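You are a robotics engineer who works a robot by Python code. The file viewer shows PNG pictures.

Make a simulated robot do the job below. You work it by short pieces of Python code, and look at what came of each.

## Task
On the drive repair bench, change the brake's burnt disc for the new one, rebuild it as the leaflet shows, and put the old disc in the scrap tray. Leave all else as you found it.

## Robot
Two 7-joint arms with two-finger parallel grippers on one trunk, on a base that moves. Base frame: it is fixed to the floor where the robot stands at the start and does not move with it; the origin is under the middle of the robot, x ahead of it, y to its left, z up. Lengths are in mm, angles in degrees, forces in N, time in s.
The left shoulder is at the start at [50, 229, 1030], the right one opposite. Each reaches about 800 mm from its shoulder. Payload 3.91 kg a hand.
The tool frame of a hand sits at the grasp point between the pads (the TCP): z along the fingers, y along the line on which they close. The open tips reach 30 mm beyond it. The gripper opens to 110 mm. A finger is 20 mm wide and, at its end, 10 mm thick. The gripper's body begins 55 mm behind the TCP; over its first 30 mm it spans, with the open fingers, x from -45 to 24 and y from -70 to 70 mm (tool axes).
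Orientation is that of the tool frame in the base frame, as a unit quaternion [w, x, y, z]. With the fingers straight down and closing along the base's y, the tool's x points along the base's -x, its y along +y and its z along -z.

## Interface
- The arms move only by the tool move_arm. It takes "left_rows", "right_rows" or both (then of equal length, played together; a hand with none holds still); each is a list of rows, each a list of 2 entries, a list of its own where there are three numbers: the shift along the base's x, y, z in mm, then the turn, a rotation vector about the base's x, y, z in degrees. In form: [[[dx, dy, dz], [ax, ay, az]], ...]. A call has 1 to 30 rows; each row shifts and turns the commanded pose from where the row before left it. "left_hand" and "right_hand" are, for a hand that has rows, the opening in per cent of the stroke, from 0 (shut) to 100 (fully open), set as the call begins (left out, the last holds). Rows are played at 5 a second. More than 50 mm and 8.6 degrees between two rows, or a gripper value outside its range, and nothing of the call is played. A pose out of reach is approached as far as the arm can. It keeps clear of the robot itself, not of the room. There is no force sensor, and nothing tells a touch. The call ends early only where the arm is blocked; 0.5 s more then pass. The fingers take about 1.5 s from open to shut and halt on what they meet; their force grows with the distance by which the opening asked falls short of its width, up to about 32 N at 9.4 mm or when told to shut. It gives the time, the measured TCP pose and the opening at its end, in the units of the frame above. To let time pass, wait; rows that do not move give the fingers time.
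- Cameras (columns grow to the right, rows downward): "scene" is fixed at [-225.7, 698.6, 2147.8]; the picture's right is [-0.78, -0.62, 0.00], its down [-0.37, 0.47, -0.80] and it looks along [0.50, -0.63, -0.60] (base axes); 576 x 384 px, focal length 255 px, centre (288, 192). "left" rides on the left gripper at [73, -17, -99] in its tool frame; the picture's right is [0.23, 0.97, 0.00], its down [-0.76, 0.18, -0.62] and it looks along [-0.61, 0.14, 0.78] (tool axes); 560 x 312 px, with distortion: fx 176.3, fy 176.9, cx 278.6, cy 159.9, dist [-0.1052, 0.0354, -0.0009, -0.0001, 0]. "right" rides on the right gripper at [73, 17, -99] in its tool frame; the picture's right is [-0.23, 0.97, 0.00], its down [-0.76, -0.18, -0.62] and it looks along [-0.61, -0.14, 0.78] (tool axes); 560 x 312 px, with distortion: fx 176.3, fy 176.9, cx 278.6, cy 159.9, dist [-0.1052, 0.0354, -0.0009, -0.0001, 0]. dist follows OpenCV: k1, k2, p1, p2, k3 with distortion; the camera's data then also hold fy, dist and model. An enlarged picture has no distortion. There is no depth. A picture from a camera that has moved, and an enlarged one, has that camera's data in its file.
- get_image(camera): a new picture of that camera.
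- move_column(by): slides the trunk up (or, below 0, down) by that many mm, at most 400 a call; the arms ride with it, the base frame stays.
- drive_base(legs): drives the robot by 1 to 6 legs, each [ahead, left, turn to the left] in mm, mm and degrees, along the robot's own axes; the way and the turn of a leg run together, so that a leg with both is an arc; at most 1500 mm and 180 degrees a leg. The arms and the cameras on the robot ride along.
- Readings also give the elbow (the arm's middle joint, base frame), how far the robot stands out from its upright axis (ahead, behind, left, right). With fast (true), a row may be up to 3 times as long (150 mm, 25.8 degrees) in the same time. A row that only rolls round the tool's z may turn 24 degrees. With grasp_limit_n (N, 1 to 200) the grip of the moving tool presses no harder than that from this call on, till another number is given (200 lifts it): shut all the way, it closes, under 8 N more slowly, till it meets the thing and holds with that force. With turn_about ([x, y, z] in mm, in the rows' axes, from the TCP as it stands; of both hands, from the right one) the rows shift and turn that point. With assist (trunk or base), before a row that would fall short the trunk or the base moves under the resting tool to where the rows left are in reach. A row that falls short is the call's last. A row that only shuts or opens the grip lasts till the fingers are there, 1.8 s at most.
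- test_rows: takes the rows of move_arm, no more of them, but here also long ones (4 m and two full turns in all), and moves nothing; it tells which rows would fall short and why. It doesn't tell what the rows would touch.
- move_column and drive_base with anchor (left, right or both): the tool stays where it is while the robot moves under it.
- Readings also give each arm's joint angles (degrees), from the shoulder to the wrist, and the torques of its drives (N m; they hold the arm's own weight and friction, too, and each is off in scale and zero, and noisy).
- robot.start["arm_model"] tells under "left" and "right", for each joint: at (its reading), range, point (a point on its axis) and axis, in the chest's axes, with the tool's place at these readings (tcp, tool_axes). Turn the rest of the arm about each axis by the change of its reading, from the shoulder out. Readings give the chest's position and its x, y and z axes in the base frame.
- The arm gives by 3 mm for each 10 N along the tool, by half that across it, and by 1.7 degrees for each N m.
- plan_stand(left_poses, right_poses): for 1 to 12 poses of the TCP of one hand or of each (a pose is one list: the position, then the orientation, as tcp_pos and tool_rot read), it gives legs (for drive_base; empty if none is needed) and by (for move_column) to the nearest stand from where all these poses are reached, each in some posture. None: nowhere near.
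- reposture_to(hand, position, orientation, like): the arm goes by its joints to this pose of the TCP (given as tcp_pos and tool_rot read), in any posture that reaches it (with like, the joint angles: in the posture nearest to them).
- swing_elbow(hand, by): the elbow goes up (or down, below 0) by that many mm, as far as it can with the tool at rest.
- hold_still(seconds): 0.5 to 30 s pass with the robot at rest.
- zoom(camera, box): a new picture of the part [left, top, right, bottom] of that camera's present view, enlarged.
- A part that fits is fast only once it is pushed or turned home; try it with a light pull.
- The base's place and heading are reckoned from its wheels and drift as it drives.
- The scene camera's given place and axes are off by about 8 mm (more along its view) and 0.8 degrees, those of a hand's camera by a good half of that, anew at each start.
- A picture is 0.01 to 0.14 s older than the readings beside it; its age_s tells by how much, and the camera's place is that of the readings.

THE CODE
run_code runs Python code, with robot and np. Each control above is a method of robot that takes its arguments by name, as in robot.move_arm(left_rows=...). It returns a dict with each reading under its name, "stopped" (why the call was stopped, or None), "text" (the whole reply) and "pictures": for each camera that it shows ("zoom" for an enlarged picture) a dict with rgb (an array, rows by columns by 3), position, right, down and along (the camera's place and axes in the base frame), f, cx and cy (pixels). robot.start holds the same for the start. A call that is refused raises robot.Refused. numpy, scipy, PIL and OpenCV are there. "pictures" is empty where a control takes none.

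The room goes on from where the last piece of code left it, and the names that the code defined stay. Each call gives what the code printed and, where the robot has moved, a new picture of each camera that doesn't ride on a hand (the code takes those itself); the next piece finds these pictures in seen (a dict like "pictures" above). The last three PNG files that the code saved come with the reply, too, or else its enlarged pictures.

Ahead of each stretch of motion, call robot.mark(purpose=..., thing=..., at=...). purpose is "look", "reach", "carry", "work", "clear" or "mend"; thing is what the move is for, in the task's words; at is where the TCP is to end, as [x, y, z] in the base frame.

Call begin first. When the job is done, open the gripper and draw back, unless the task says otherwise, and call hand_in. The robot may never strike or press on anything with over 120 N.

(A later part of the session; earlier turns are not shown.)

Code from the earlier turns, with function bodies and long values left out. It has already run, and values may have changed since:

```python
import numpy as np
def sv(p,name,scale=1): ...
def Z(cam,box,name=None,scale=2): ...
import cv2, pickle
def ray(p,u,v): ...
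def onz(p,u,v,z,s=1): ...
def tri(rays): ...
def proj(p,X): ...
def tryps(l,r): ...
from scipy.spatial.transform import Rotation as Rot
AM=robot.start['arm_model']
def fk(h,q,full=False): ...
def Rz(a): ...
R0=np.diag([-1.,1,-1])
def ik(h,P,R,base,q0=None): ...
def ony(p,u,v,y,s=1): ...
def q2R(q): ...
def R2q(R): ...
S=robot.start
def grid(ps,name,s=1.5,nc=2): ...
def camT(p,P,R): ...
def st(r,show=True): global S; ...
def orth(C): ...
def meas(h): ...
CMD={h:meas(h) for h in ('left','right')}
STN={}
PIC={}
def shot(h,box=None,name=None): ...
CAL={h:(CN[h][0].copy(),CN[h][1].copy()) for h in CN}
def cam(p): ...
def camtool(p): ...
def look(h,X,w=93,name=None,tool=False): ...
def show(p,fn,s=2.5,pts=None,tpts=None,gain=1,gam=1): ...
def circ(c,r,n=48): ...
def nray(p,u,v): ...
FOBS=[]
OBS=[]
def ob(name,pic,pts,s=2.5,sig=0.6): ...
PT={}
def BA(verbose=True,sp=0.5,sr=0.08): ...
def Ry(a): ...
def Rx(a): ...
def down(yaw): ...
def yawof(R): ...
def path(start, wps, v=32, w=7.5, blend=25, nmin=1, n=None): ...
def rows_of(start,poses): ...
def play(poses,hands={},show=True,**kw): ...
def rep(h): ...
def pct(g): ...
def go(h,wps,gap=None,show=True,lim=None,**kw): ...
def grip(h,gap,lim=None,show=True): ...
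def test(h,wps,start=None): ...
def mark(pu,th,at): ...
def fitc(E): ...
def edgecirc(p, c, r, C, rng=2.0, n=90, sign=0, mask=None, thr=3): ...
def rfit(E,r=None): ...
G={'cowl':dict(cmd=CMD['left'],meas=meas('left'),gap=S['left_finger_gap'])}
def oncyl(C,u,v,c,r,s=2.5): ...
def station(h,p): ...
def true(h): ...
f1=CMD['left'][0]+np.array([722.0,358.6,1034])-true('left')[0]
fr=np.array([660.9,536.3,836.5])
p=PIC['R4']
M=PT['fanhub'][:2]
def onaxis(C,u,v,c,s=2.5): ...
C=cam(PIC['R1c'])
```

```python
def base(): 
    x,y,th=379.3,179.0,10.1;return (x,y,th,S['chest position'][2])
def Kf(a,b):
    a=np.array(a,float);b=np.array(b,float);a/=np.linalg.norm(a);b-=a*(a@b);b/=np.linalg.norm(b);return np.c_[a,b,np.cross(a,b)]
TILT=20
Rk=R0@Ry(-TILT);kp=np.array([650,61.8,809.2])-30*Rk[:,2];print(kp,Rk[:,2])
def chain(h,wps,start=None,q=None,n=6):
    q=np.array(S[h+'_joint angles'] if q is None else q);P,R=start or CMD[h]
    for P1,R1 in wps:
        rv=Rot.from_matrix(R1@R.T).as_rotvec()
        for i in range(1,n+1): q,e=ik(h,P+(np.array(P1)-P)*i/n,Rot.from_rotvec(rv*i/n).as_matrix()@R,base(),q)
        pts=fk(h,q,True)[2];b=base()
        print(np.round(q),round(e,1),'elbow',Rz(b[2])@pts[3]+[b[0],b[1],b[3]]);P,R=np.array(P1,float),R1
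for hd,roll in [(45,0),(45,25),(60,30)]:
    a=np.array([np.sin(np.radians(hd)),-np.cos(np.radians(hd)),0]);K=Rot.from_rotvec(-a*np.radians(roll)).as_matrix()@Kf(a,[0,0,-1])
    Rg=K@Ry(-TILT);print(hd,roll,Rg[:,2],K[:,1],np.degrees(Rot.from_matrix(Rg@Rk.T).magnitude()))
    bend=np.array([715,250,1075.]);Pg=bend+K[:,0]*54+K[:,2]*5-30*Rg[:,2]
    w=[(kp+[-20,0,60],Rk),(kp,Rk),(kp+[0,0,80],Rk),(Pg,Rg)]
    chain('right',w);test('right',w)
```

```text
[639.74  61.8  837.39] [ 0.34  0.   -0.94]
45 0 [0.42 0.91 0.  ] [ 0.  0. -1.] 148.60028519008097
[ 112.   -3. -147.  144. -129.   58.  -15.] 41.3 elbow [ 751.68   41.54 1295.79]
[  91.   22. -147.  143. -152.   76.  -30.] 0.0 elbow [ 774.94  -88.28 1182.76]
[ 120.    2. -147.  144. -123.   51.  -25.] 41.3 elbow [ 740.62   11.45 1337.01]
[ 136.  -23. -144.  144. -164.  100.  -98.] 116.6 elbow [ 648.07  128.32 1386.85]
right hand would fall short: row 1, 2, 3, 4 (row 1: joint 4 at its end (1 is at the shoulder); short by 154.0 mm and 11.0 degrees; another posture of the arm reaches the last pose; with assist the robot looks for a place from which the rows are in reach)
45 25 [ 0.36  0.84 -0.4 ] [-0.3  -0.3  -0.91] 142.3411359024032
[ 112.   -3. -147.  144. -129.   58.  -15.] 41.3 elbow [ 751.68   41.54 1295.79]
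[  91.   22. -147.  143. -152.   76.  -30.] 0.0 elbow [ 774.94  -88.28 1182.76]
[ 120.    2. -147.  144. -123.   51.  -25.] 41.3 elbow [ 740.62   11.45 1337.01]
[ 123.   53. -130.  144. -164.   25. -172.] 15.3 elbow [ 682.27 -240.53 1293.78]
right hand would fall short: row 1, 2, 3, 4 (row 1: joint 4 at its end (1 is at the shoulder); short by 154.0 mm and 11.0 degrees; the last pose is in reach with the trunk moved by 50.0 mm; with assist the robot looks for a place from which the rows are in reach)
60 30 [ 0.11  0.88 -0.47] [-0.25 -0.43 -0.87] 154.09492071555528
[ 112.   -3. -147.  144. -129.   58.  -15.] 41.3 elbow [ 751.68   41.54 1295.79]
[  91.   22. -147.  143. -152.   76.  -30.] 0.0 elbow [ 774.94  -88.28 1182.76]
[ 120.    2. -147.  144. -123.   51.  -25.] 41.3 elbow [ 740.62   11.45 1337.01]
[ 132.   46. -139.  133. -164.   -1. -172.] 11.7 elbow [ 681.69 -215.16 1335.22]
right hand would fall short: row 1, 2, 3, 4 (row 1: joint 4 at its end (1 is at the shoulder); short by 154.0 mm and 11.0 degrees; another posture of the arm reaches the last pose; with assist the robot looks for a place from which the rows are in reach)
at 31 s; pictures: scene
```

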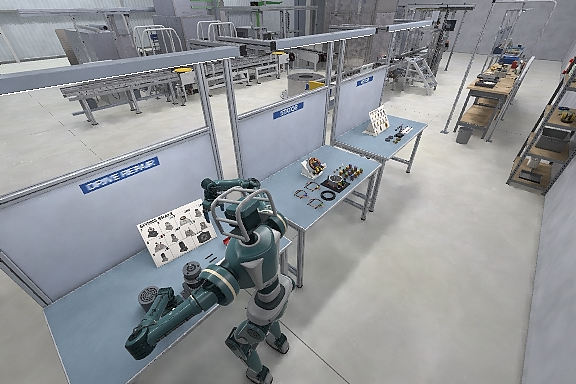

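```python
def jac(h,q):
    m=AM[h];R=np.eye(3);t=np.zeros(3);A=[];Pp=[]
    for i in range(7):
        a=np.array(m['axis'][i]);a=a/np.linalg.norm(a);p=np.array(m['point'][i])
        A.append(R@a);Pp.append(R@p+t)
        Ri=cv2.Rodrigues(a*np.radians(q[i]-m['at'][i]))[0];t=R@(p-Ri@p)+t;R=R@Ri
    P=R@np.array(m['tcp'])+t;A=np.array(A);Pp=np.array(Pp)
    return P,R@np.array(m['tool_axes']).T,np.r_[np.cross(A,P-Pp).T,A.T*200],Pp
def ik2(h,P,R,bs,q,it=12):
    x,y,th,z=bs;Pc=Rz(-th)@(np.array(P,float)-[x,y,z]);Rc=Rz(-th)@R
    lo,hi=np.array(AM[h]['range']).T;q=np.array(q,float)
    for k in range(it):
        p,r,J,_=jac(h,q);e=np.r_[Pc-p,200*cv2.Rodrigues(Rc@r.T)[0].ravel()]
        Ji=J.T@np.linalg.inv(J@J.T+4*np.eye(6))
        g=np.radians(np.clip(lo+25-q,0,None)-np.clip(q-hi+25,0,None))*0.25*(k<it-3)
        dq=Ji@e+(np.eye(7)-Ji@J)@g;dq*=min(1,0.3/(np.abs(dq).max()+1e-9));q=np.clip(q+np.degrees(dq),lo,hi)
    p,r,J,_=jac(h,q);return q,np.linalg.norm(np.r_[Pc-p,200*cv2.Rodrigues(Rc@r.T)[0].ravel()])
def chain(h,wps,start=None,q=None,n=8,z=None,pr=True):
    q=np.array(S[h+'_joint angles'] if q is None else q);P,R=start or CMD[h];b=list(base());b[3]=z or b[3]
    lo,hi=np.array(AM[h]['range']).T;mm=999;em=0
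    for w in wps:
        P1,R1=w[:2]
        rv=Rot.from_matrix(R1@R.T).as_rotvec();m1=999;e1=0
        for i in range(1,n+1):
            q,e=ik2(h,P+(np.array(P1)-P)*i/n,Rot.from_rotvec(rv*i/n).as_matrix()@R,b,q);m1=min(m1,np.minimum(q-lo,hi-q).min());e1=max(e1,e)
        if pr: print(np.round(q),'err',round(e1,1),'margin',round(m1),'elbow',Rz(b[2])@jac(h,q)[3][3]+[b[0],b[1],b[3]])
        P,R=np.array(P1,float),R1;mm=min(mm,m1);em=max(em,e1)
    return q,em,mm
for j4 in (120,130,144):
    q=np.array(AM['right']['at']);q[3]=j4;pts=fk('right',q,True)[2];print(j4,np.linalg.norm(pts[5]-pts[1]))
Rk=R0;kp=np.array([645,61.8,838.])
for z in (1195,1270):
    print(z);q1,_,_=chain('right',[(kp+[30,20,80],Rk),(kp,Rk),(kp+[50,50,70],Rk)],z=z)
    for hd in (-20,0,25,50):
      for roll in (0,30,45):
        for bend in ([760,220,1060.],[820,230,1060.]):
          a=np.array([np.sin(np.radians(hd)),-np.cos(np.radians(hd)),0]);K=Rot.from_rotvec(-a*np.radians(roll)).as_matrix()@Kf(a,[0,0,-1])
          Pg=np.array(bend)+K[:,0]*58-24*K[:,2]
          q,e,m=chain('right',[(Pg,K)],start=(kp+[50,50,70],Rk),q=q1,z=z,pr=False,n=12)
          if e<1: print(hd,roll,bend,np.round(q),round(m))
```

```text
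120 339.75835663695767
130 294.19209452347246
144 226.73949821547464
1195
[  88.   46. -109.  138. -107.   77.  -75.] err 0.0 margin 6 elbow [ 729.78 -205.23 1178.95]
[  76.   47. -119.  137. -126.   72.  -72.] err 0.0 margin 5 elbow [ 718.86 -210.62 1131.7 ]
[  86.   40. -108.  131. -106.   77.  -76.] err 0.0 margin 8 elbow [ 746.43 -174.97 1172.43]
-20 30 [760, 220, 1060.0] [ 133.   -9. -117.  132.  -95.   96. -108.] 12
-20 30 [820, 230, 1060.0] [ 129.   -4. -123.  125. -104.   93. -118.] 14
-20 45 [760, 220, 1060.0] [ 129.    4. -112.  132.  -93.   91. -120.] 12
-20 45 [820, 230, 1060.0] [ 125.    9. -115.  123. -100.   90. -130.] 14
0 0 [820, 230, 1060.0] [ 120.  -15. -143.  132. -138.  114. -102.] 1
0 30 [760, 220, 1060.0] [ 133.    1. -123.  144. -119.   91. -116.] 0
0 30 [820, 230, 1060.0] [ 125.   11. -124.  135. -128.   89. -131.] 9
0 45 [760, 220, 1060.0] [ 123.   18. -111.  140. -112.   89. -137.] 4
0 45 [820, 230, 1060.0] [ 119.   23. -113.  131. -117.   85. -149.] 13
25 30 [820, 230, 1060.0] [ 122.   33. -129.  139. -154.   67. -155.] 4
25 45 [760, 220, 1060.0] [ 131.   32. -124.  144. -127.   63. -161.] 0
25 45 [820, 230, 1060.0] [ 133.   30. -131.  132. -126.   52. -167.] 5
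50 30 [820, 230, 1060.0] [ 125.   45. -136.  131. -164.   30. -172.] 0
1270
[  70.   46. -107.  131. -122.   77.  -78.] err 0.0 margin 11 elbow [ 716.9  -205.2  1187.36]
[  60.   46. -114.  125. -137.   69.  -76.] err 0.0 margin 13 elbow [ 697.5  -208.83 1148.12]
[  70.   39. -106.  124. -120.   76.  -79.] err 0.0 margin 18 elbow [ 731.81 -175.45 1178.96]
-20 30 [760, 220, 1060.0] [ 116.  -14. -126.  128. -106.  101. -100.] 9
-20 30 [820, 230, 1060.0] [ 114.   -7. -128.  121. -114.   99. -111.] 16
-20 45 [760, 220, 1060.0] [ 117.   -1. -120.  131. -105.   92. -111.] 13
-20 45 [820, 230, 1060.0] [ 114.    5. -121.  122. -111.   91. -123.] 20
0 30 [760, 220, 1060.0] [ 115.   -4. -132.  140. -132.   99. -109.] 4
0 30 [820, 230, 1060.0] [ 111.    7. -131.  132. -140.   94. -125.] 12
0 45 [760, 220, 1060.0] [ 113.   12. -122.  139. -126.   89. -128.] 5
0 45 [820, 230, 1060.0] [ 108.   20. -119.  130. -130.   86. -143.] 14
25 45 [760, 220, 1060.0] [ 114.   30. -128.  142. -146.   70. -155.] 2
25 45 [820, 230, 1060.0] [ 117.   29. -132.  131. -143.   58. -160.] 12
50 45 [760, 220, 1060.0] [ 125.   34. -142.  136. -156.   35. -170.] 2
50 45 [820, 230, 1060.0] [ 126.   29. -146.  123. -155.   23. -168.] 1
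at 31 s; pictures: none, as the robot has not moved
```

```python
import time
rng=np.random.default_rng(0);z=1245;t0=time.time()
s1=(kp+[50,50,70],Rk);q1,_,_=chain('right',[(kp+[30,20,80],Rk),(kp,Rk),s1],z=z)
sL=(np.array([700,440,1090.]),down(0));qL,_,_=chain('left',[sL],z=z)
res=[]
def hand_poses(K,bend):
    Pg=bend+K[:,0]*58-24*K[:,2]
    Rr=np.c_[-K[:,0],np.cross(K[:,1],-K[:,0]),K[:,1]];Pr=bend-Rr@np.array([7,0,15.])
    return Pg,Pr,Rr
while time.time()-t0<50:
    hd=rng.uniform(-30,70);roll=rng.uniform(0,60);pit=rng.uniform(-20,60)
    bend=np.array([rng.uniform(680,860),rng.uniform(130,270),rng.uniform(930,1100)])
    a=np.array([np.sin(np.radians(hd)),-np.cos(np.radians(hd)),0]);K=Rot.from_rotvec(-a*np.radians(roll)).as_matrix()@Kf(a,[0,0,-1])@Rz(-pit)
    Pg,Pr,Rr=hand_poses(K,bend)
    q,e,m=chain('right',[(Pg,K)],start=s1,q=q1,z=z,pr=False,n=7)
    if e>1 or m<8: continue
    q2,e2,m2=chain('left',[(Pr-40*Rr[:,2],Rr),(Pr,Rr)],start=sL,q=qL,z=z,pr=False,n=4)
    if e2<1: res.append((min(m,m2),hd,roll,pit,bend,q,q2,K))
res.sort(key=lambda r:-r[0]);print(len(res))
for r in res[:14]: print(round(r[0]),np.round(r[1:4]),np.round(r[4]),np.round(r[5]),np.round(r[6]),'a',r[7][:,0],'b',r[7][:,1])
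```

```text
[  76.   46. -108.  134. -117.   77.  -77.] err 0.0 margin 9 elbow [ 722.79 -205.38 1183.29]
[  65.   46. -116.  129. -134.   70.  -75.] err 0.0 margin 10 elbow [ 705.44 -210.06 1141.4 ]
[  75.   40. -107.  127. -115.   77.  -78.] err 0.0 margin 14 elbow [ 738.27 -175.51 1175.5 ]
[ 94.  56. -87. 126.  95. -94.  60.] err 0.0 margin 17 elbow [ 531.86  688.41 1258.57]
81
23 [58. 49. 33.] [ 853.  260. 1057.] [  80.   36.  -79.  105. -112.   59.   81.] [ 70.  36. -75.  93. 114. -51.  14.] a [ 0.93 -0.09  0.36] b [ 0.13 -0.82 -0.55]
23 [65. 59. 28.] [843. 180. 977.] [  74.   44.  -82.  104. -105.   59.   67.] [ 58.  25. -76.  86. 113. -42.  13.] a [ 0.97 -0.    0.24] b [ 0.11 -0.88 -0.45]
21 [68. 42. 38.] [ 856.  156. 1083.] [ 87.  56. -84. 110. -87.  46.  46.] [ 76.  24. -81. 102.  74. -42.  61.] a [0.89 0.09 0.45] b [ 0.37 -0.72 -0.58]
21 [65. 48. 36.] [834. 177. 991.] [  73.   50.  -83.  111. -107.   47.   62.] [ 64.  29. -83.  99.  86. -32.  40.] a [0.92 0.06 0.39] b [ 0.28 -0.8  -0.54]
20 [40. 59. 54.] [ 847.  187. 1021.] [  76.   39.  -76.  111. -119.   74.   76.] [ 56.  28. -71.  89. 121. -40.  -2.] a [0.91 0.   0.42] b [ 0.14 -0.94 -0.3 ]
20 [46. 58. 48.] [ 827.  196. 1055.] [  80.   40.  -76.  114. -113.   74.   80.] [ 62.  33. -73.  97. 116. -39.  10.] a [ 0.92 -0.01  0.4 ] b [ 0.14 -0.92 -0.36]
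20 [61. 25. 42.] [ 860.  141. 1050.] [  88.   67. -101.  118. -103.   14.   55.] [ 78.  18. -86. 101.  62. -48.  58.] a [ 0.79 -0.12  0.6 ] b [ 0.43 -0.6  -0.68]
20 [54. 36. 48.] [853. 146. 985.] [  64.   60.  -78.  119. -127.   35.   67.] [ 66.  23. -87.  97.  68. -28.  44.] a [ 0.8  -0.03  0.6 ] b [ 0.37 -0.76 -0.53]
20 [68. 50. 42.] [840. 218. 991.] [  74.   41.  -81.  105. -107.   52.   55.] [ 62.  37. -84. 105.  75. -23.  50.] a [0.88 0.21 0.43] b [ 0.41 -0.78 -0.47]
19 [65. 51. 40.] [819. 239. 945.] [  64.   37.  -79.  107. -120.   53.   66.] [ 58.  39. -85. 101.  96. -23.  24.] a [0.9  0.13 0.41] b [ 0.33 -0.81 -0.49]
19 [61. 50. 39.] [ 808.  131. 1004.] [  74.   60.  -82.  121. -108.   50.   63.] [ 64.  25. -85. 103.  74. -30.  52.] a [0.91 0.05 0.41] b [ 0.27 -0.82 -0.5 ]
19 [66. 22. 24.] [787. 249. 955.] [  89.   43. -128.  116.  -42.  -24.    9.] [ 72.  34. -91. 110.  70. -53.  48.] a [ 0.9  -0.23  0.38] b [ 0.23 -0.48 -0.84]
19 [67. 16. 33.] [ 817.  151. 1078.] [  88.   72. -104.  123.  -49.    5.    6.] [ 87.  16. -87. 108.  66. -64.  68.] a [ 0.83 -0.19  0.52] b [ 0.41 -0.42 -0.81]
18 [61. 24. 46.] [841. 162. 936.] [  89.   55. -126.  113.  -54.  -14.   -3.] [ 64.  22. -92. 101.  39. -37.  66.] a [ 0.75 -0.08  0.65] b [ 0.49 -0.6  -0.64]
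at 31 s; pictures: none, as the robot has not moved
```

```python
nd=onz(cam(PIC['L4f']),133,323,810,2);print(nd)
p=look('right',nd,93,'R_nd');show(p,'a.png',pts=[nd])
show(shot('right',[195,45,265,112],'R_tray'),'b.png')
for hd in (0,):
  K=Kf([0.96,0,0.28],[0.16,-0.8,-0.56]);bend=np.array([830,215,1060.])
  Pg,Pr,Rr=hand_poses(K,bend);print(Pg,Pr,K)
  for z in (1195,1240):
    q1,_,_=chain('right',[(kp+[30,20,80],Rk),(kp,Rk),s1,((s1[0]+Pg)/2,down(-90)),(Pg,K)],z=z)
    chain('left',[sL,(Pr-40*Rr[:,2],Rr),(Pr,Rr),([704,392,1075],down(0))],z=z)
```

```text
[1043.24 -187.56  810.  ]
[ 880.25  200.87 1094.87] [ 834.25  227.13 1070.44] [[ 0.96  0.16  0.23]
 [ 0.   -0.81  0.59]
 [ 0.28 -0.57 -0.78]]
[  88.   46. -109.  138. -107.   77.  -75.] err 0.0 margin 6 elbow [ 729.78 -205.23 1178.95]
[  76.   47. -119.  137. -126.   72.  -72.] err 0.0 margin 5 elbow [ 718.86 -210.62 1131.7 ]
[  86.   40. -108.  131. -106.   77.  -76.] err 0.0 margin 8 elbow [ 746.43 -174.97 1172.43]
[ 93.  34. -94. 112. -88.  87.  -1.] err 0.0 margin 14 elbow [ 760.73 -142.65 1208.89]
[ 91.  44. -83. 108. -91.  58.  70.] err 0.0 margin 31 elbow [ 738.1  -192.12 1203.15]
[104.  55. -88. 123. 104. -96.  59.] err 0.0 margin 16 elbow [ 530.41  685.45 1242.14]
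[ 80.  40. -77. 104. 113. -49.  36.] err 0.0 margin 23 elbow [ 600.4   637.19 1157.78]
[ 79.  35. -80. 102. 109. -46.  38.] err 0.0 margin 40 elbow [ 618.65  616.67 1149.36]
[107.  47. -94. 124. 104. -90.  67.] err 0.0 margin 20 elbow [ 566.73  659.5  1258.56]
[  77.   46. -108.  135. -116.   77.  -77.] err 0.0 margin 9 elbow [ 723.81 -205.38 1182.62]
[  66.   46. -116.  130. -133.   71.  -74.] err 0.0 margin 10 elbow [ 706.95 -210.23 1140.19]
[  76.   40. -107.  127. -115.   77.  -78.] err 0.0 margin 14 elbow [ 739.39 -175.48 1174.96]
[ 81.  33. -89. 112. -98.  89.  -2.] err 0.0 margin 18 elbow [ 758.03 -142.82 1198.48]
[  76.   42.  -72.  108. -101.   62.   69.] err 0.0 margin 28 elbow [ 735.04 -188.02 1185.65]
[ 95.  56. -87. 125.  96. -94.  60.] err 0.0 margin 17 elbow [ 531.86  688.24 1256.67]
[ 72.  39. -75. 103. 108. -49.  33.] err 0.0 margin 21 elbow [ 594.86  634.06 1168.62]
[ 71.  34. -77. 101. 104. -45.  35.] err 0.0 margin 41 elbow [ 612.28  612.49 1158.39]
[ 97.  47. -93. 125.  95. -89.  68.] err 0.0 margin 19 elbow [ 572.14  662.28 1266.48]
at 31 s; pictures: a.png, b.png
```

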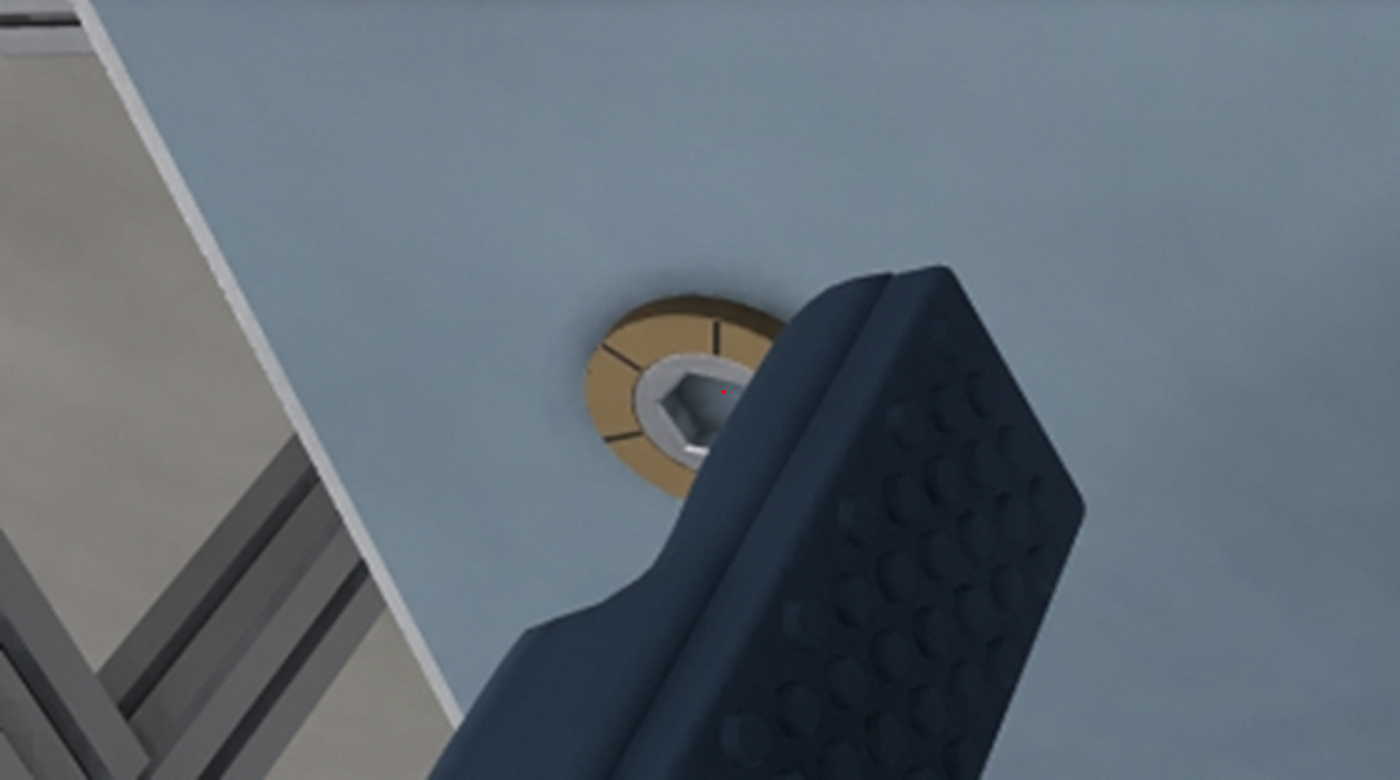

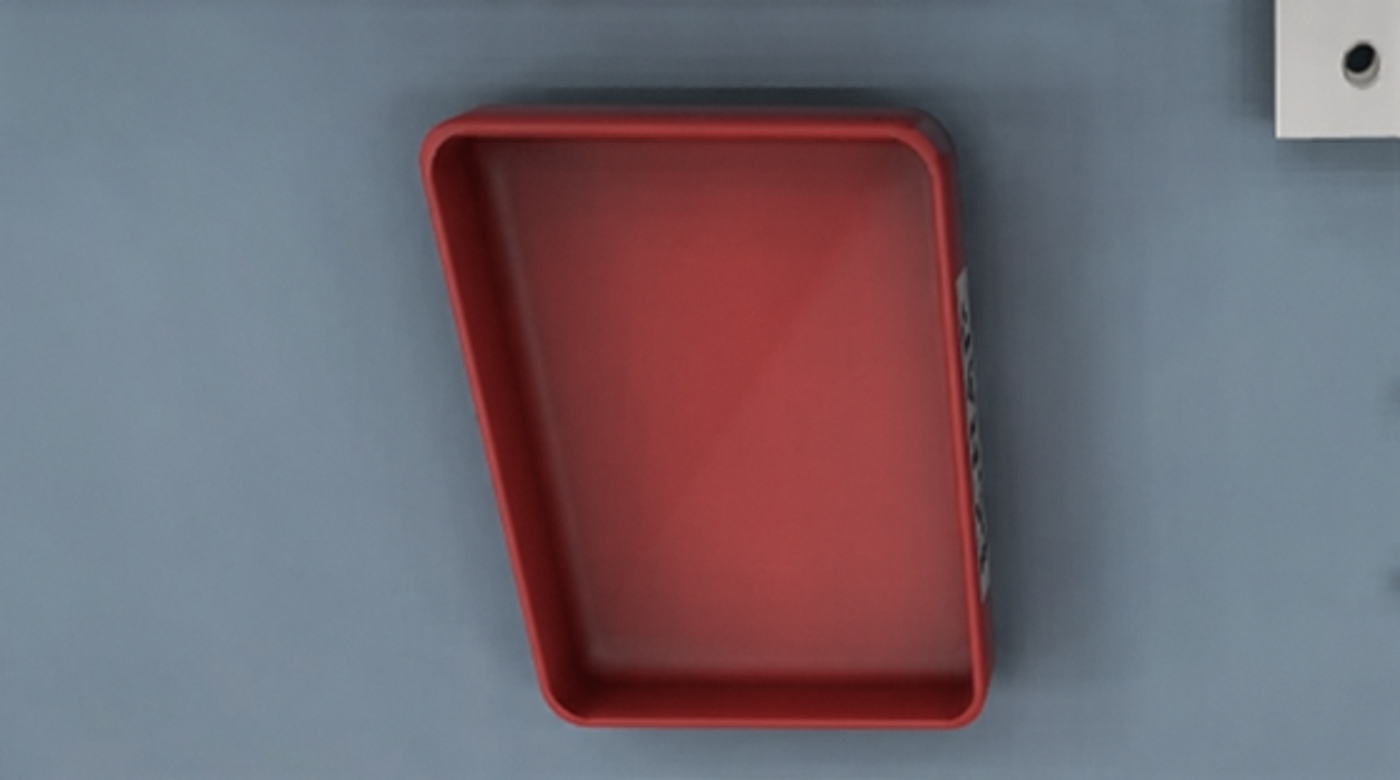

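```python
w=[(kp+[35,20,90],Rk),(kp+[0,0,35],Rk),(kp,Rk),s1,((s1[0]+Pg)/2,down(-90)),(Pg,K)]
test('right',w)
mark('clear','fan',fr+[0,0,45])
grip('left',100,show=False)
p0=look('left',[0,0,15],260,'fan_rel',tool=True)
go('left',[(fr+[0,0,45],None)],v=20)
grid([PIC['fan_down'],p0,look('left',fr-[0,0,20],260,'fan_left')],'a.png',1.4)
```

```text
every row is in reach
t33.1 left P[661.1 535.8 881.5] err[ 0.2 -0.5  0. ] rerr[-0.11  0.    0.08] yaw-2.5 gap99.9 q[72.7, 73.0, -96.4, 123.4, 72.8, -73.9, 40.6] tq[8.33, -0.17, 3.64, 1.01, 0.07, -0.06, -0.13] cz1195.0
at 33 s; pictures: scene, a.png
```

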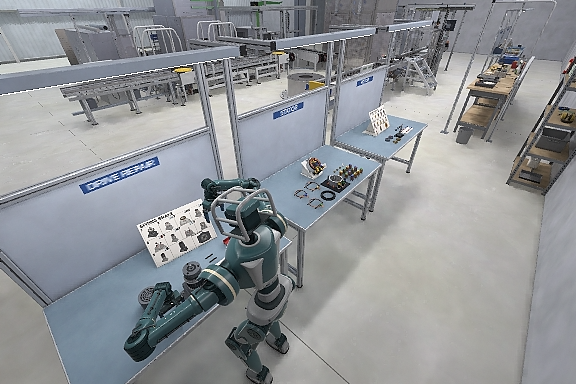

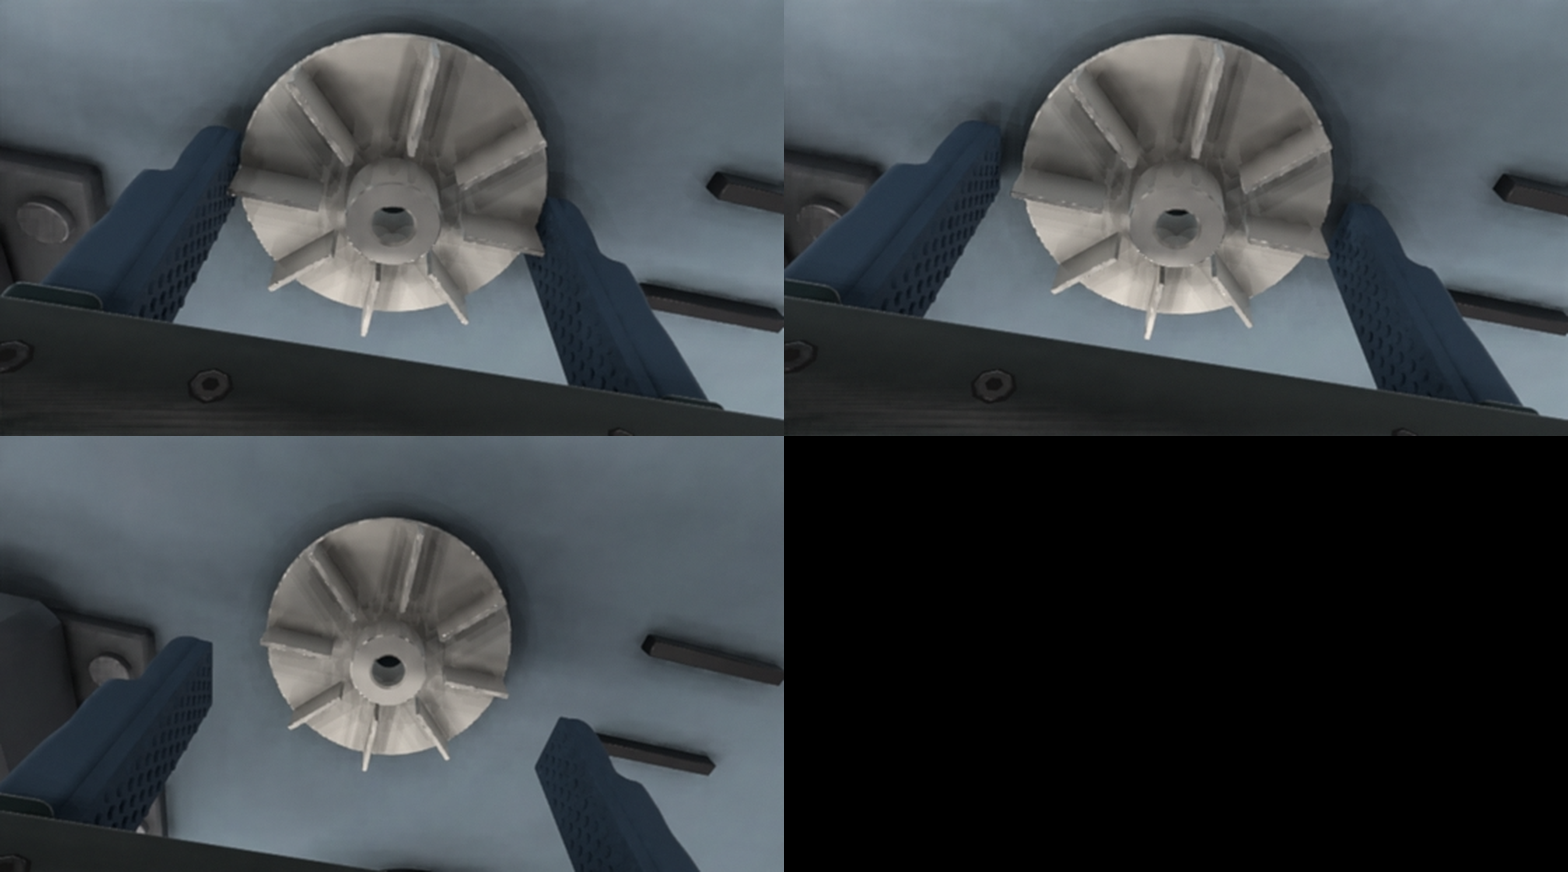

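```python
mark('reach','hex key',kp)
go('right',[(kp+[40,15,120],Rk),(kp+[0,0,32],Rk)],gap=28,v=36)
p=look('right',[660,66,814],200,'Rk1');show(p,'a.png')
show(shot('right',None,'Rk1f'),'b.png',2)
```

```text
t35.8 right P[643.2  61.4 870. ] err[-1.8 -0.4  0. ] rerr[-0.23 -0.11  0.34] yaw0.3 gap28.5 q[69.5, 51.1, -105.8, 140.5, -123.1, 81.0, -76.3] tq[8.63, 0.53, 4.22, 2.3, 0.0, 0.02, 0.02] cz1197.8
at 36 s; pictures: scene, a.png, b.png
```

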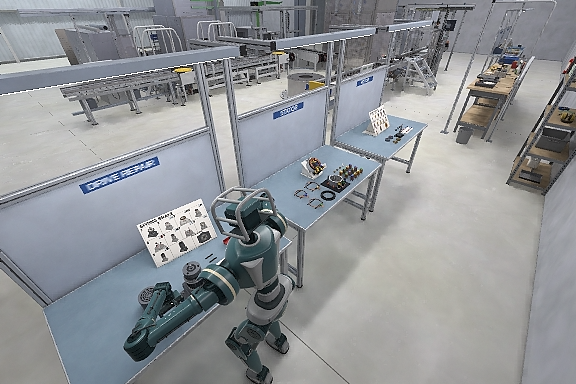

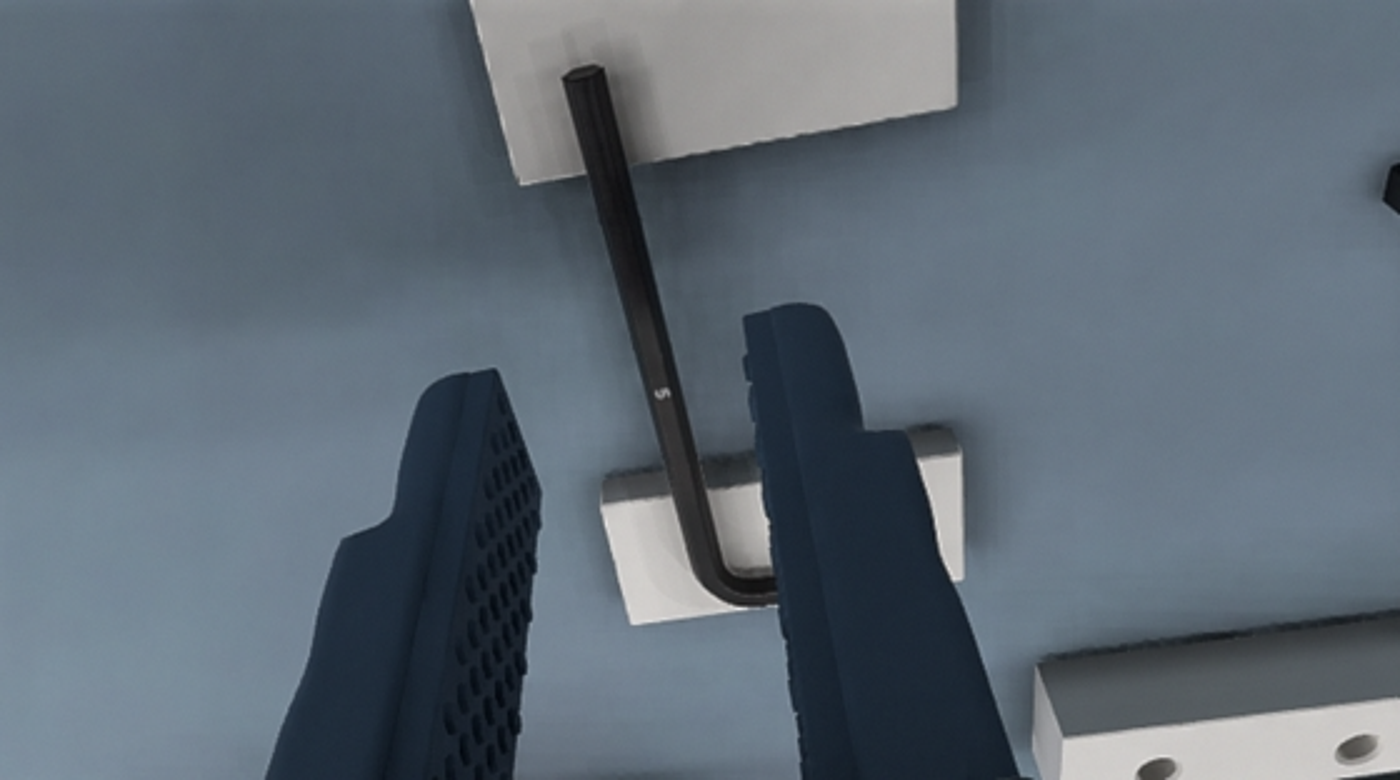

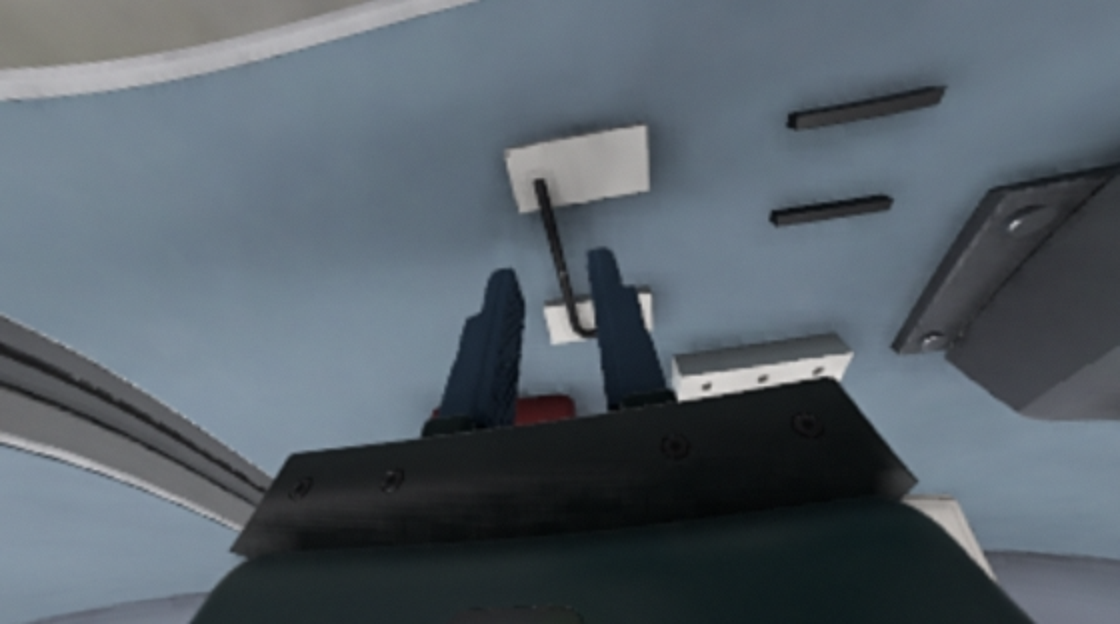

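```python
show(shot('right',[235,108,335,176],'Rk1a'),'a.png')
show(shot('right',[330,145,480,215],'Rk1b'),'b.png')
show(shot('right',[240,55,340,115],'Rk1c'),'c.png')
shot('right',[375,35,485,120],'Rk1d');shot('right',[440,80,560,185],'Rk1e')
```

```text
at 36 s; pictures: a.png, b.png, c.png
```

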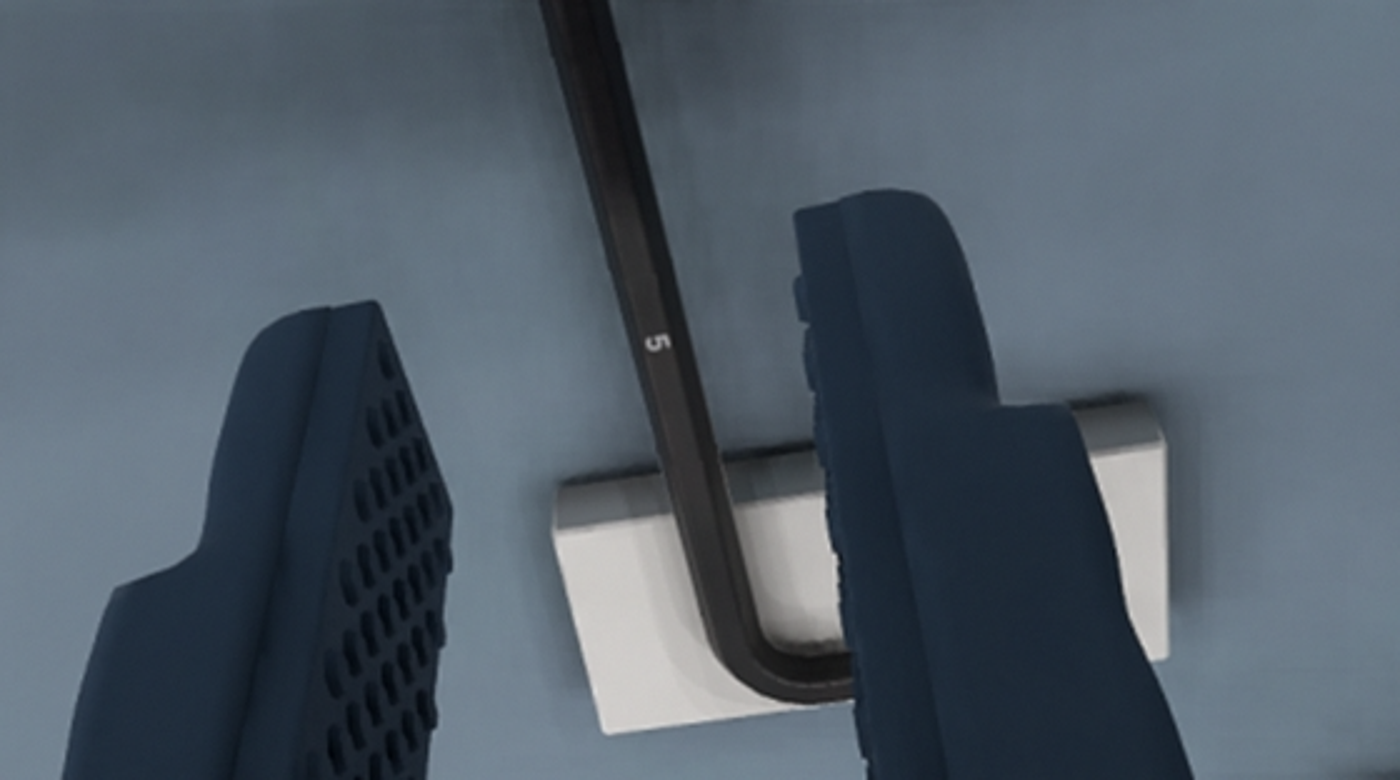

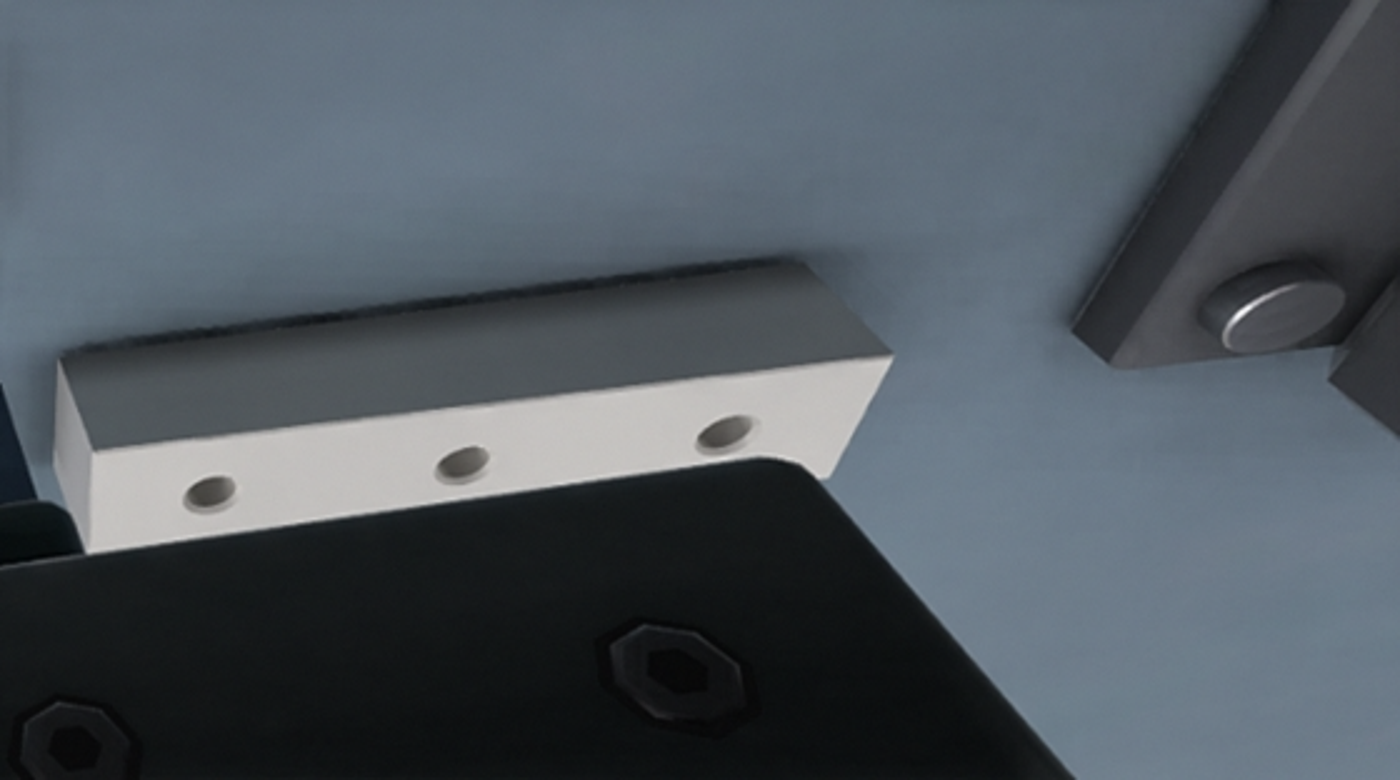

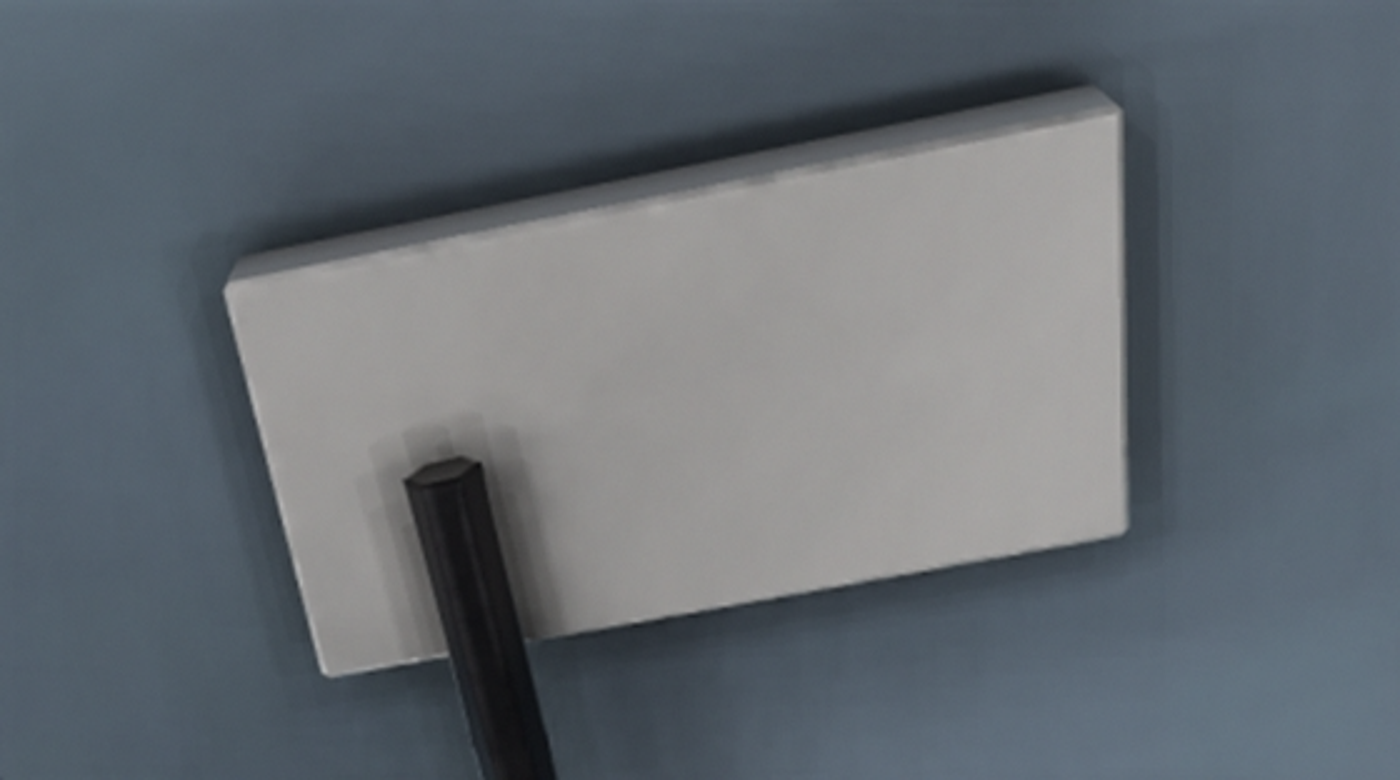

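```python
show(PIC['Rk1d'],'a.png');show(PIC['Rk1e'],'b.png')
```

```text
at 36 s; pictures: a.png, b.png
```

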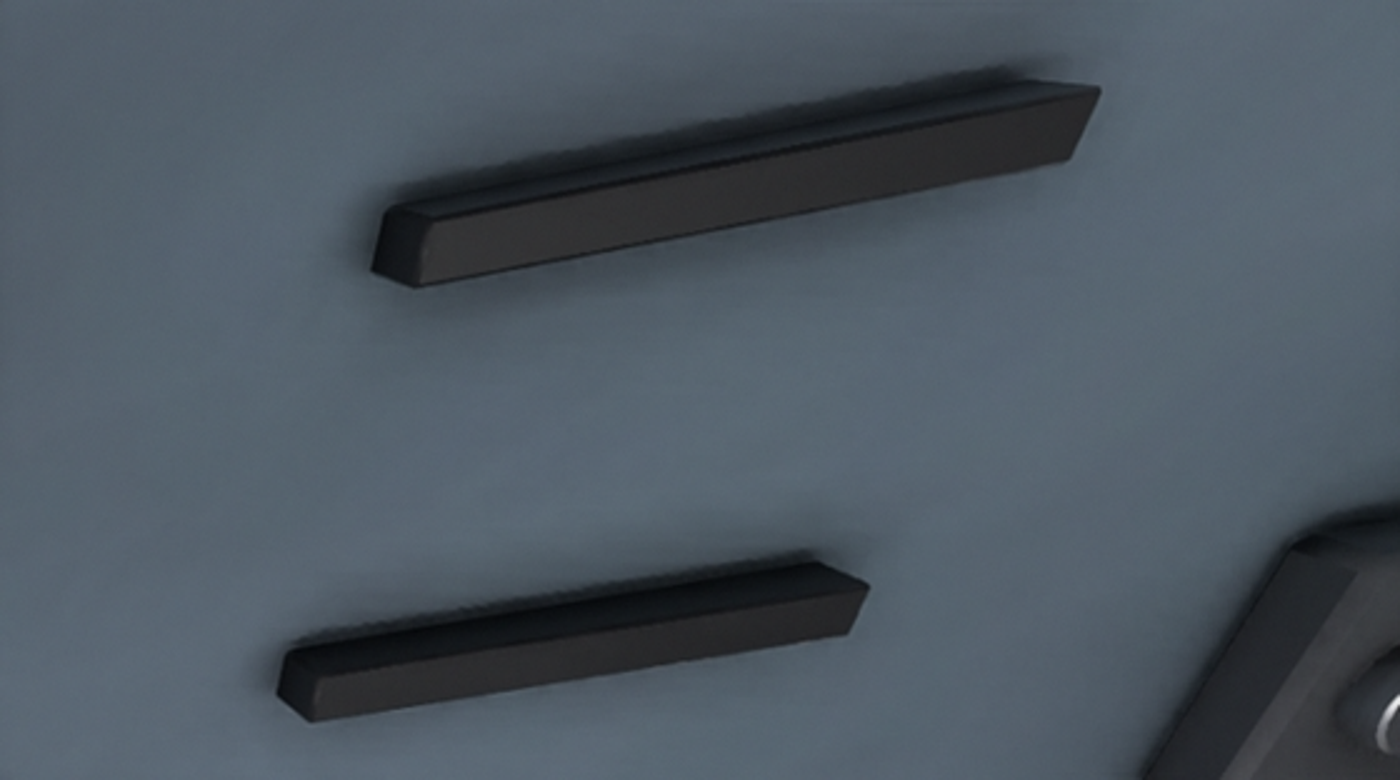

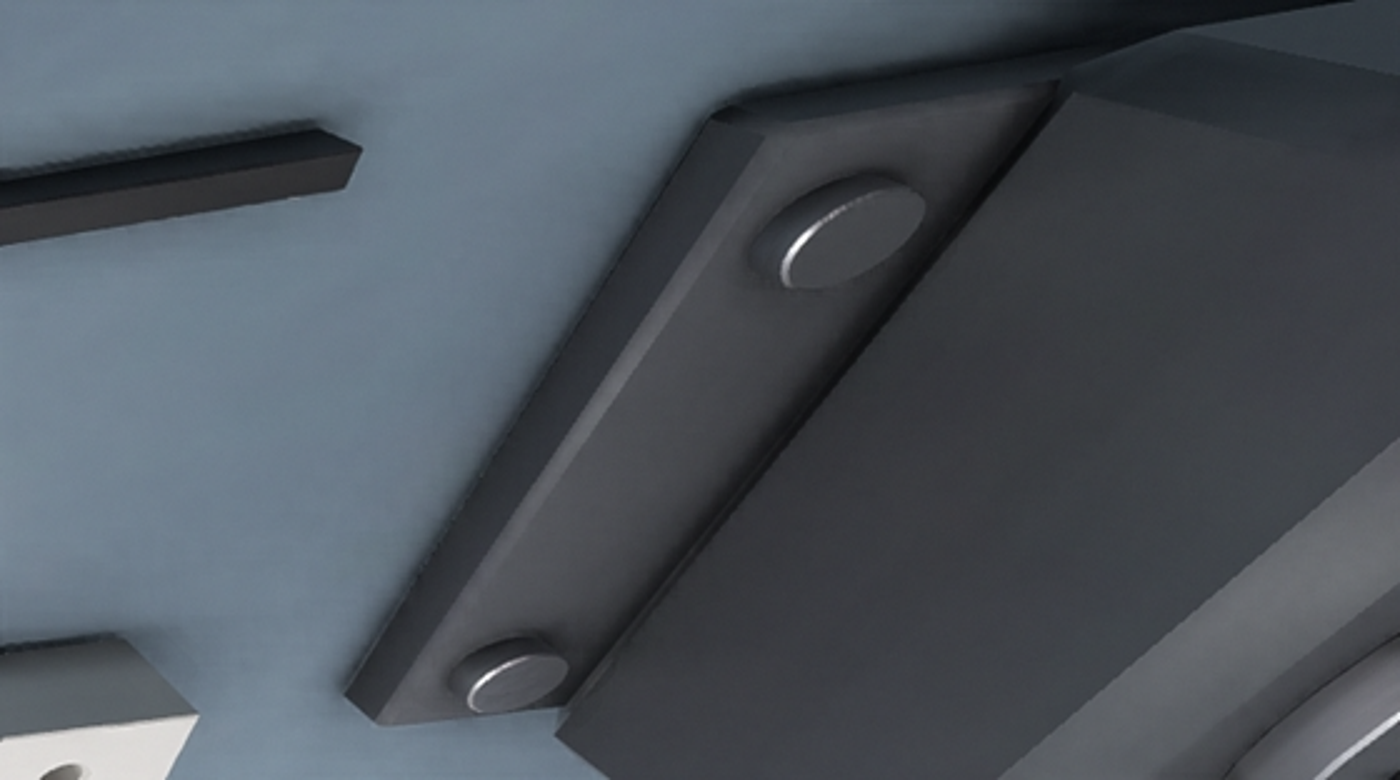

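```python
ob(['kb1','kb2','kb3','kb4'],'Rk1a',[(552,530),(604,736),(1169,657),(1166,441)],sig=.9)
ob(['hb1','hb4','h3','h2','h1'],'Rk1b',[(93,452),(894,355),(210,494),(462,465),(726,434)])
ob(['bolt1','bolt2'],'Rk1e',[(853,241),(518,684)],sig=.9)
ob(['ka2','ka3'],'Rk1c',[(325,679),(1129,533)],sig=1);ob(['ka2','ka3'],'L2k',[(378,183),(711,189)],sig=1)
ob(['r2a1','r2a2','r2b1','r2b2'],'Rk1d',[(431,220),(418,286),(320,679),(313,722)],sig=1.3);ob(['r2a1','r2a2','r2b1','r2b2'],'L2k',[(1005,30),(1020,75),(1103,349),(1116,385)],sig=1)
ob(['r2b1','r2b2'],'L4h',[(813,64),(818,99)],sig=1)
p=PIC['Rk1a']
for (u,v),xs,ys in [((377,299),1,-1),((453,512),-1,-1),((792,212),1,1)]: FOBS.append(('right',nray(p,u/2.5,v/2.5),xs,ys,28.3))
BA()
s=STN[p['key']];zk=s['Pb'][2]-(PT['kb1'][2]+2.5);print(zk,s['Pb'])
for nm,pts in (('Rk1c',[(403,482),(483,462),(479,775),(553,775)]),('Rk1a',[(540,5),(610,5),(661,470),(722,460),(700,610),(752,600),(810,702),(810,655)])):
    for u,v in pts: print(onz(camtool(PIC[nm]),u,v,zk,2.5),onz(cam(PIC[nm]),u,v,PT['kb1'][2]+2.5,2.5))
```

```text
cal [[-2.78  2.17 -1.17  0.01  0.54  0.13]
 [ 3.63  1.28  4.56 -0.18 -0.27  0.05]] 
sd [0.34 0.32 0.56 0.09 0.11 0.08 0.37 0.37 0.59 0.12 0.13 0.08 0.07 0.14 0.4 ] finger [ 9.65  0.93 29.96]
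('left', 2) [ 0.01 -0.22  0.05 -0.01 -0.06 -0.01]
('left', 3) [-0.1   0.44  0.2   0.03  0.04  0.  ]
('left', 10) [-0.96 -0.07 -0.5   0.04  0.04 -0.04]
('left', 14) [ 0.25 -0.05 -0.03 -0.    0.   -0.01]
('right', 2) [ 0.59  0.06  0.08  0.02 -0.01 -0.02]
('right', 17) [ 0.03 -0.13  0.15 -0.02 -0.02  0.04]
gc [ 721.69  359.05 1033.18] res [1.6 0.4 0.3]
r1b+ [871.19 199.7  807.37] res [0.3 0.3]
r1b- [869.25 144.79 806.93] res [0. 0.]
r1a- [825.31 146.71 806.66] res [0. 0.]
bolt4 [684.85 436.57 814.66] res [0.1 1.1 1.  0.1]
bolt2 [758.33 281.55 814.56] res [0.1 0.1]
hb1 [743.2  118.12 819.9 ] res [1.1 0.6 1.  0.3]
hb2 [768.85 116.86 819.84] res [0.1 0.2 0.3]
hb3 [773.51 224.78 820.4 ] res [0.4 0.7 0.9]
hb4 [747.84 225.79 819.55] res [0.6 1.  2.2 0.4]
h3 [756.7  135.1  819.96] res [0.7 0.5 0.5 0.1]
h2 [758.31 171.02 819.82] res [0.7 0.6 0.3 0.2]
h1 [759.77 207.06 819.84] res [0.3 0.1 0.4 0.3]
bolt1 [678.19 284.73 814.8 ] res [0.6 2.  0.5 0.5]
kb1 [680.87  45.87 807.95] res [0.1 0.5 0.6 0.4]
kb2 [708.7   44.58 808.18] res [0.7 0.4 0.2 0. ]
kb3 [711.21 104.3  807.96] res [1.2 0.3 0.2 0.6]
kb4 [683.67 105.45 807.72] res [1.2 0.6 1.  0.6]
r3a1 [635.96 565.49 807.77] res [0.1 0.  0.1]
r3a2 [641.53 564.08 809.92] res [0.6 1.  0.2]
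r3b1 [679.78 563.52 807.81] res [0.1 0.2 0. ]
r3b2 [685.42 563.19 807.88] res [0.  0.4 0.3]
r4a1 [641.36 685.04 808.  ] res [0.3 0.2 0.5 0.2]
r4a2 [646.47 684.26 808.59] res [0.3 0.6 0.3 0.2]
r4b1 [685.26 683.45 807.48] res [0.3 0.4 0.2]
r4b2 [690.54 682.88 807.85] res [0.1 0.5 0.3 1.2]
fanhub [ 721.39  358.63 1024.01] res [0.1 0.1]
bl0 [ 764.91  357.03 1023.35] res [0. 0.]
bl45 [ 753.74  387.76 1023.52] res [0. 0.]
bl-45 [ 751.14  327.08 1022.87] res [0.5 0.7]
bl90 [ 723.58  401.81 1023.35] res [0.1 0.1]
ka2 [624.97  48.37 808.23] res [0.3 0.7]
ka3 [627.45 108.13 808.14] res [0.1 0.1]
r2a1 [608.47 171.09 808.25] res [0.1 0.1]
r2a2 [614.05 171.16 808.2 ] res [0.2 0.4]
r2b1 [652.53 169.13 808.26] res [0.3 0.3 0.2]
r2b2 [657.9  169.27 808.24] res [0.3 0.2 0.4]
fres [ 0.14 -0.3  -0.18  2.33 -0.46 -0.09  0.43 -0.69 -0.33 -0.06 -0.14 -0.83 -0.12 -0.18  0.11  0.17  0.14  0.42  0.11 -0.28  0.25  0.12]
60.14173589821735 [643.67  60.89 870.59]
[32.1  -2.19 60.14] [611.69  58.2  810.45]
[32.12  3.61 60.14] [611.61  64.   810.45]
[ 9.69 -2.46 60.14] [634.11  58.1  810.45]
[ 8.38  3.05 60.14] [635.36  63.63 810.45]
[16.36 -2.17 60.14] [627.43  58.34 810.45]
[15.06  3.3  60.14] [628.68  63.82 810.45]
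[-30.48  -2.66  60.14] [674.33  58.2  810.45]
[-30.69   3.2   60.14] [674.48  64.06 810.45]
[-48.12  -2.59  60.14] [692.    58.4  810.45]
[-48.06   2.72  60.14] [691.88  63.72 810.45]
[-62.89   6.    60.14] [706.7   67.12 810.45]
[-56.54   7.11  60.14] [700.32  68.18 810.45]
at 36 s; pictures: none, as the robot has not moved
```

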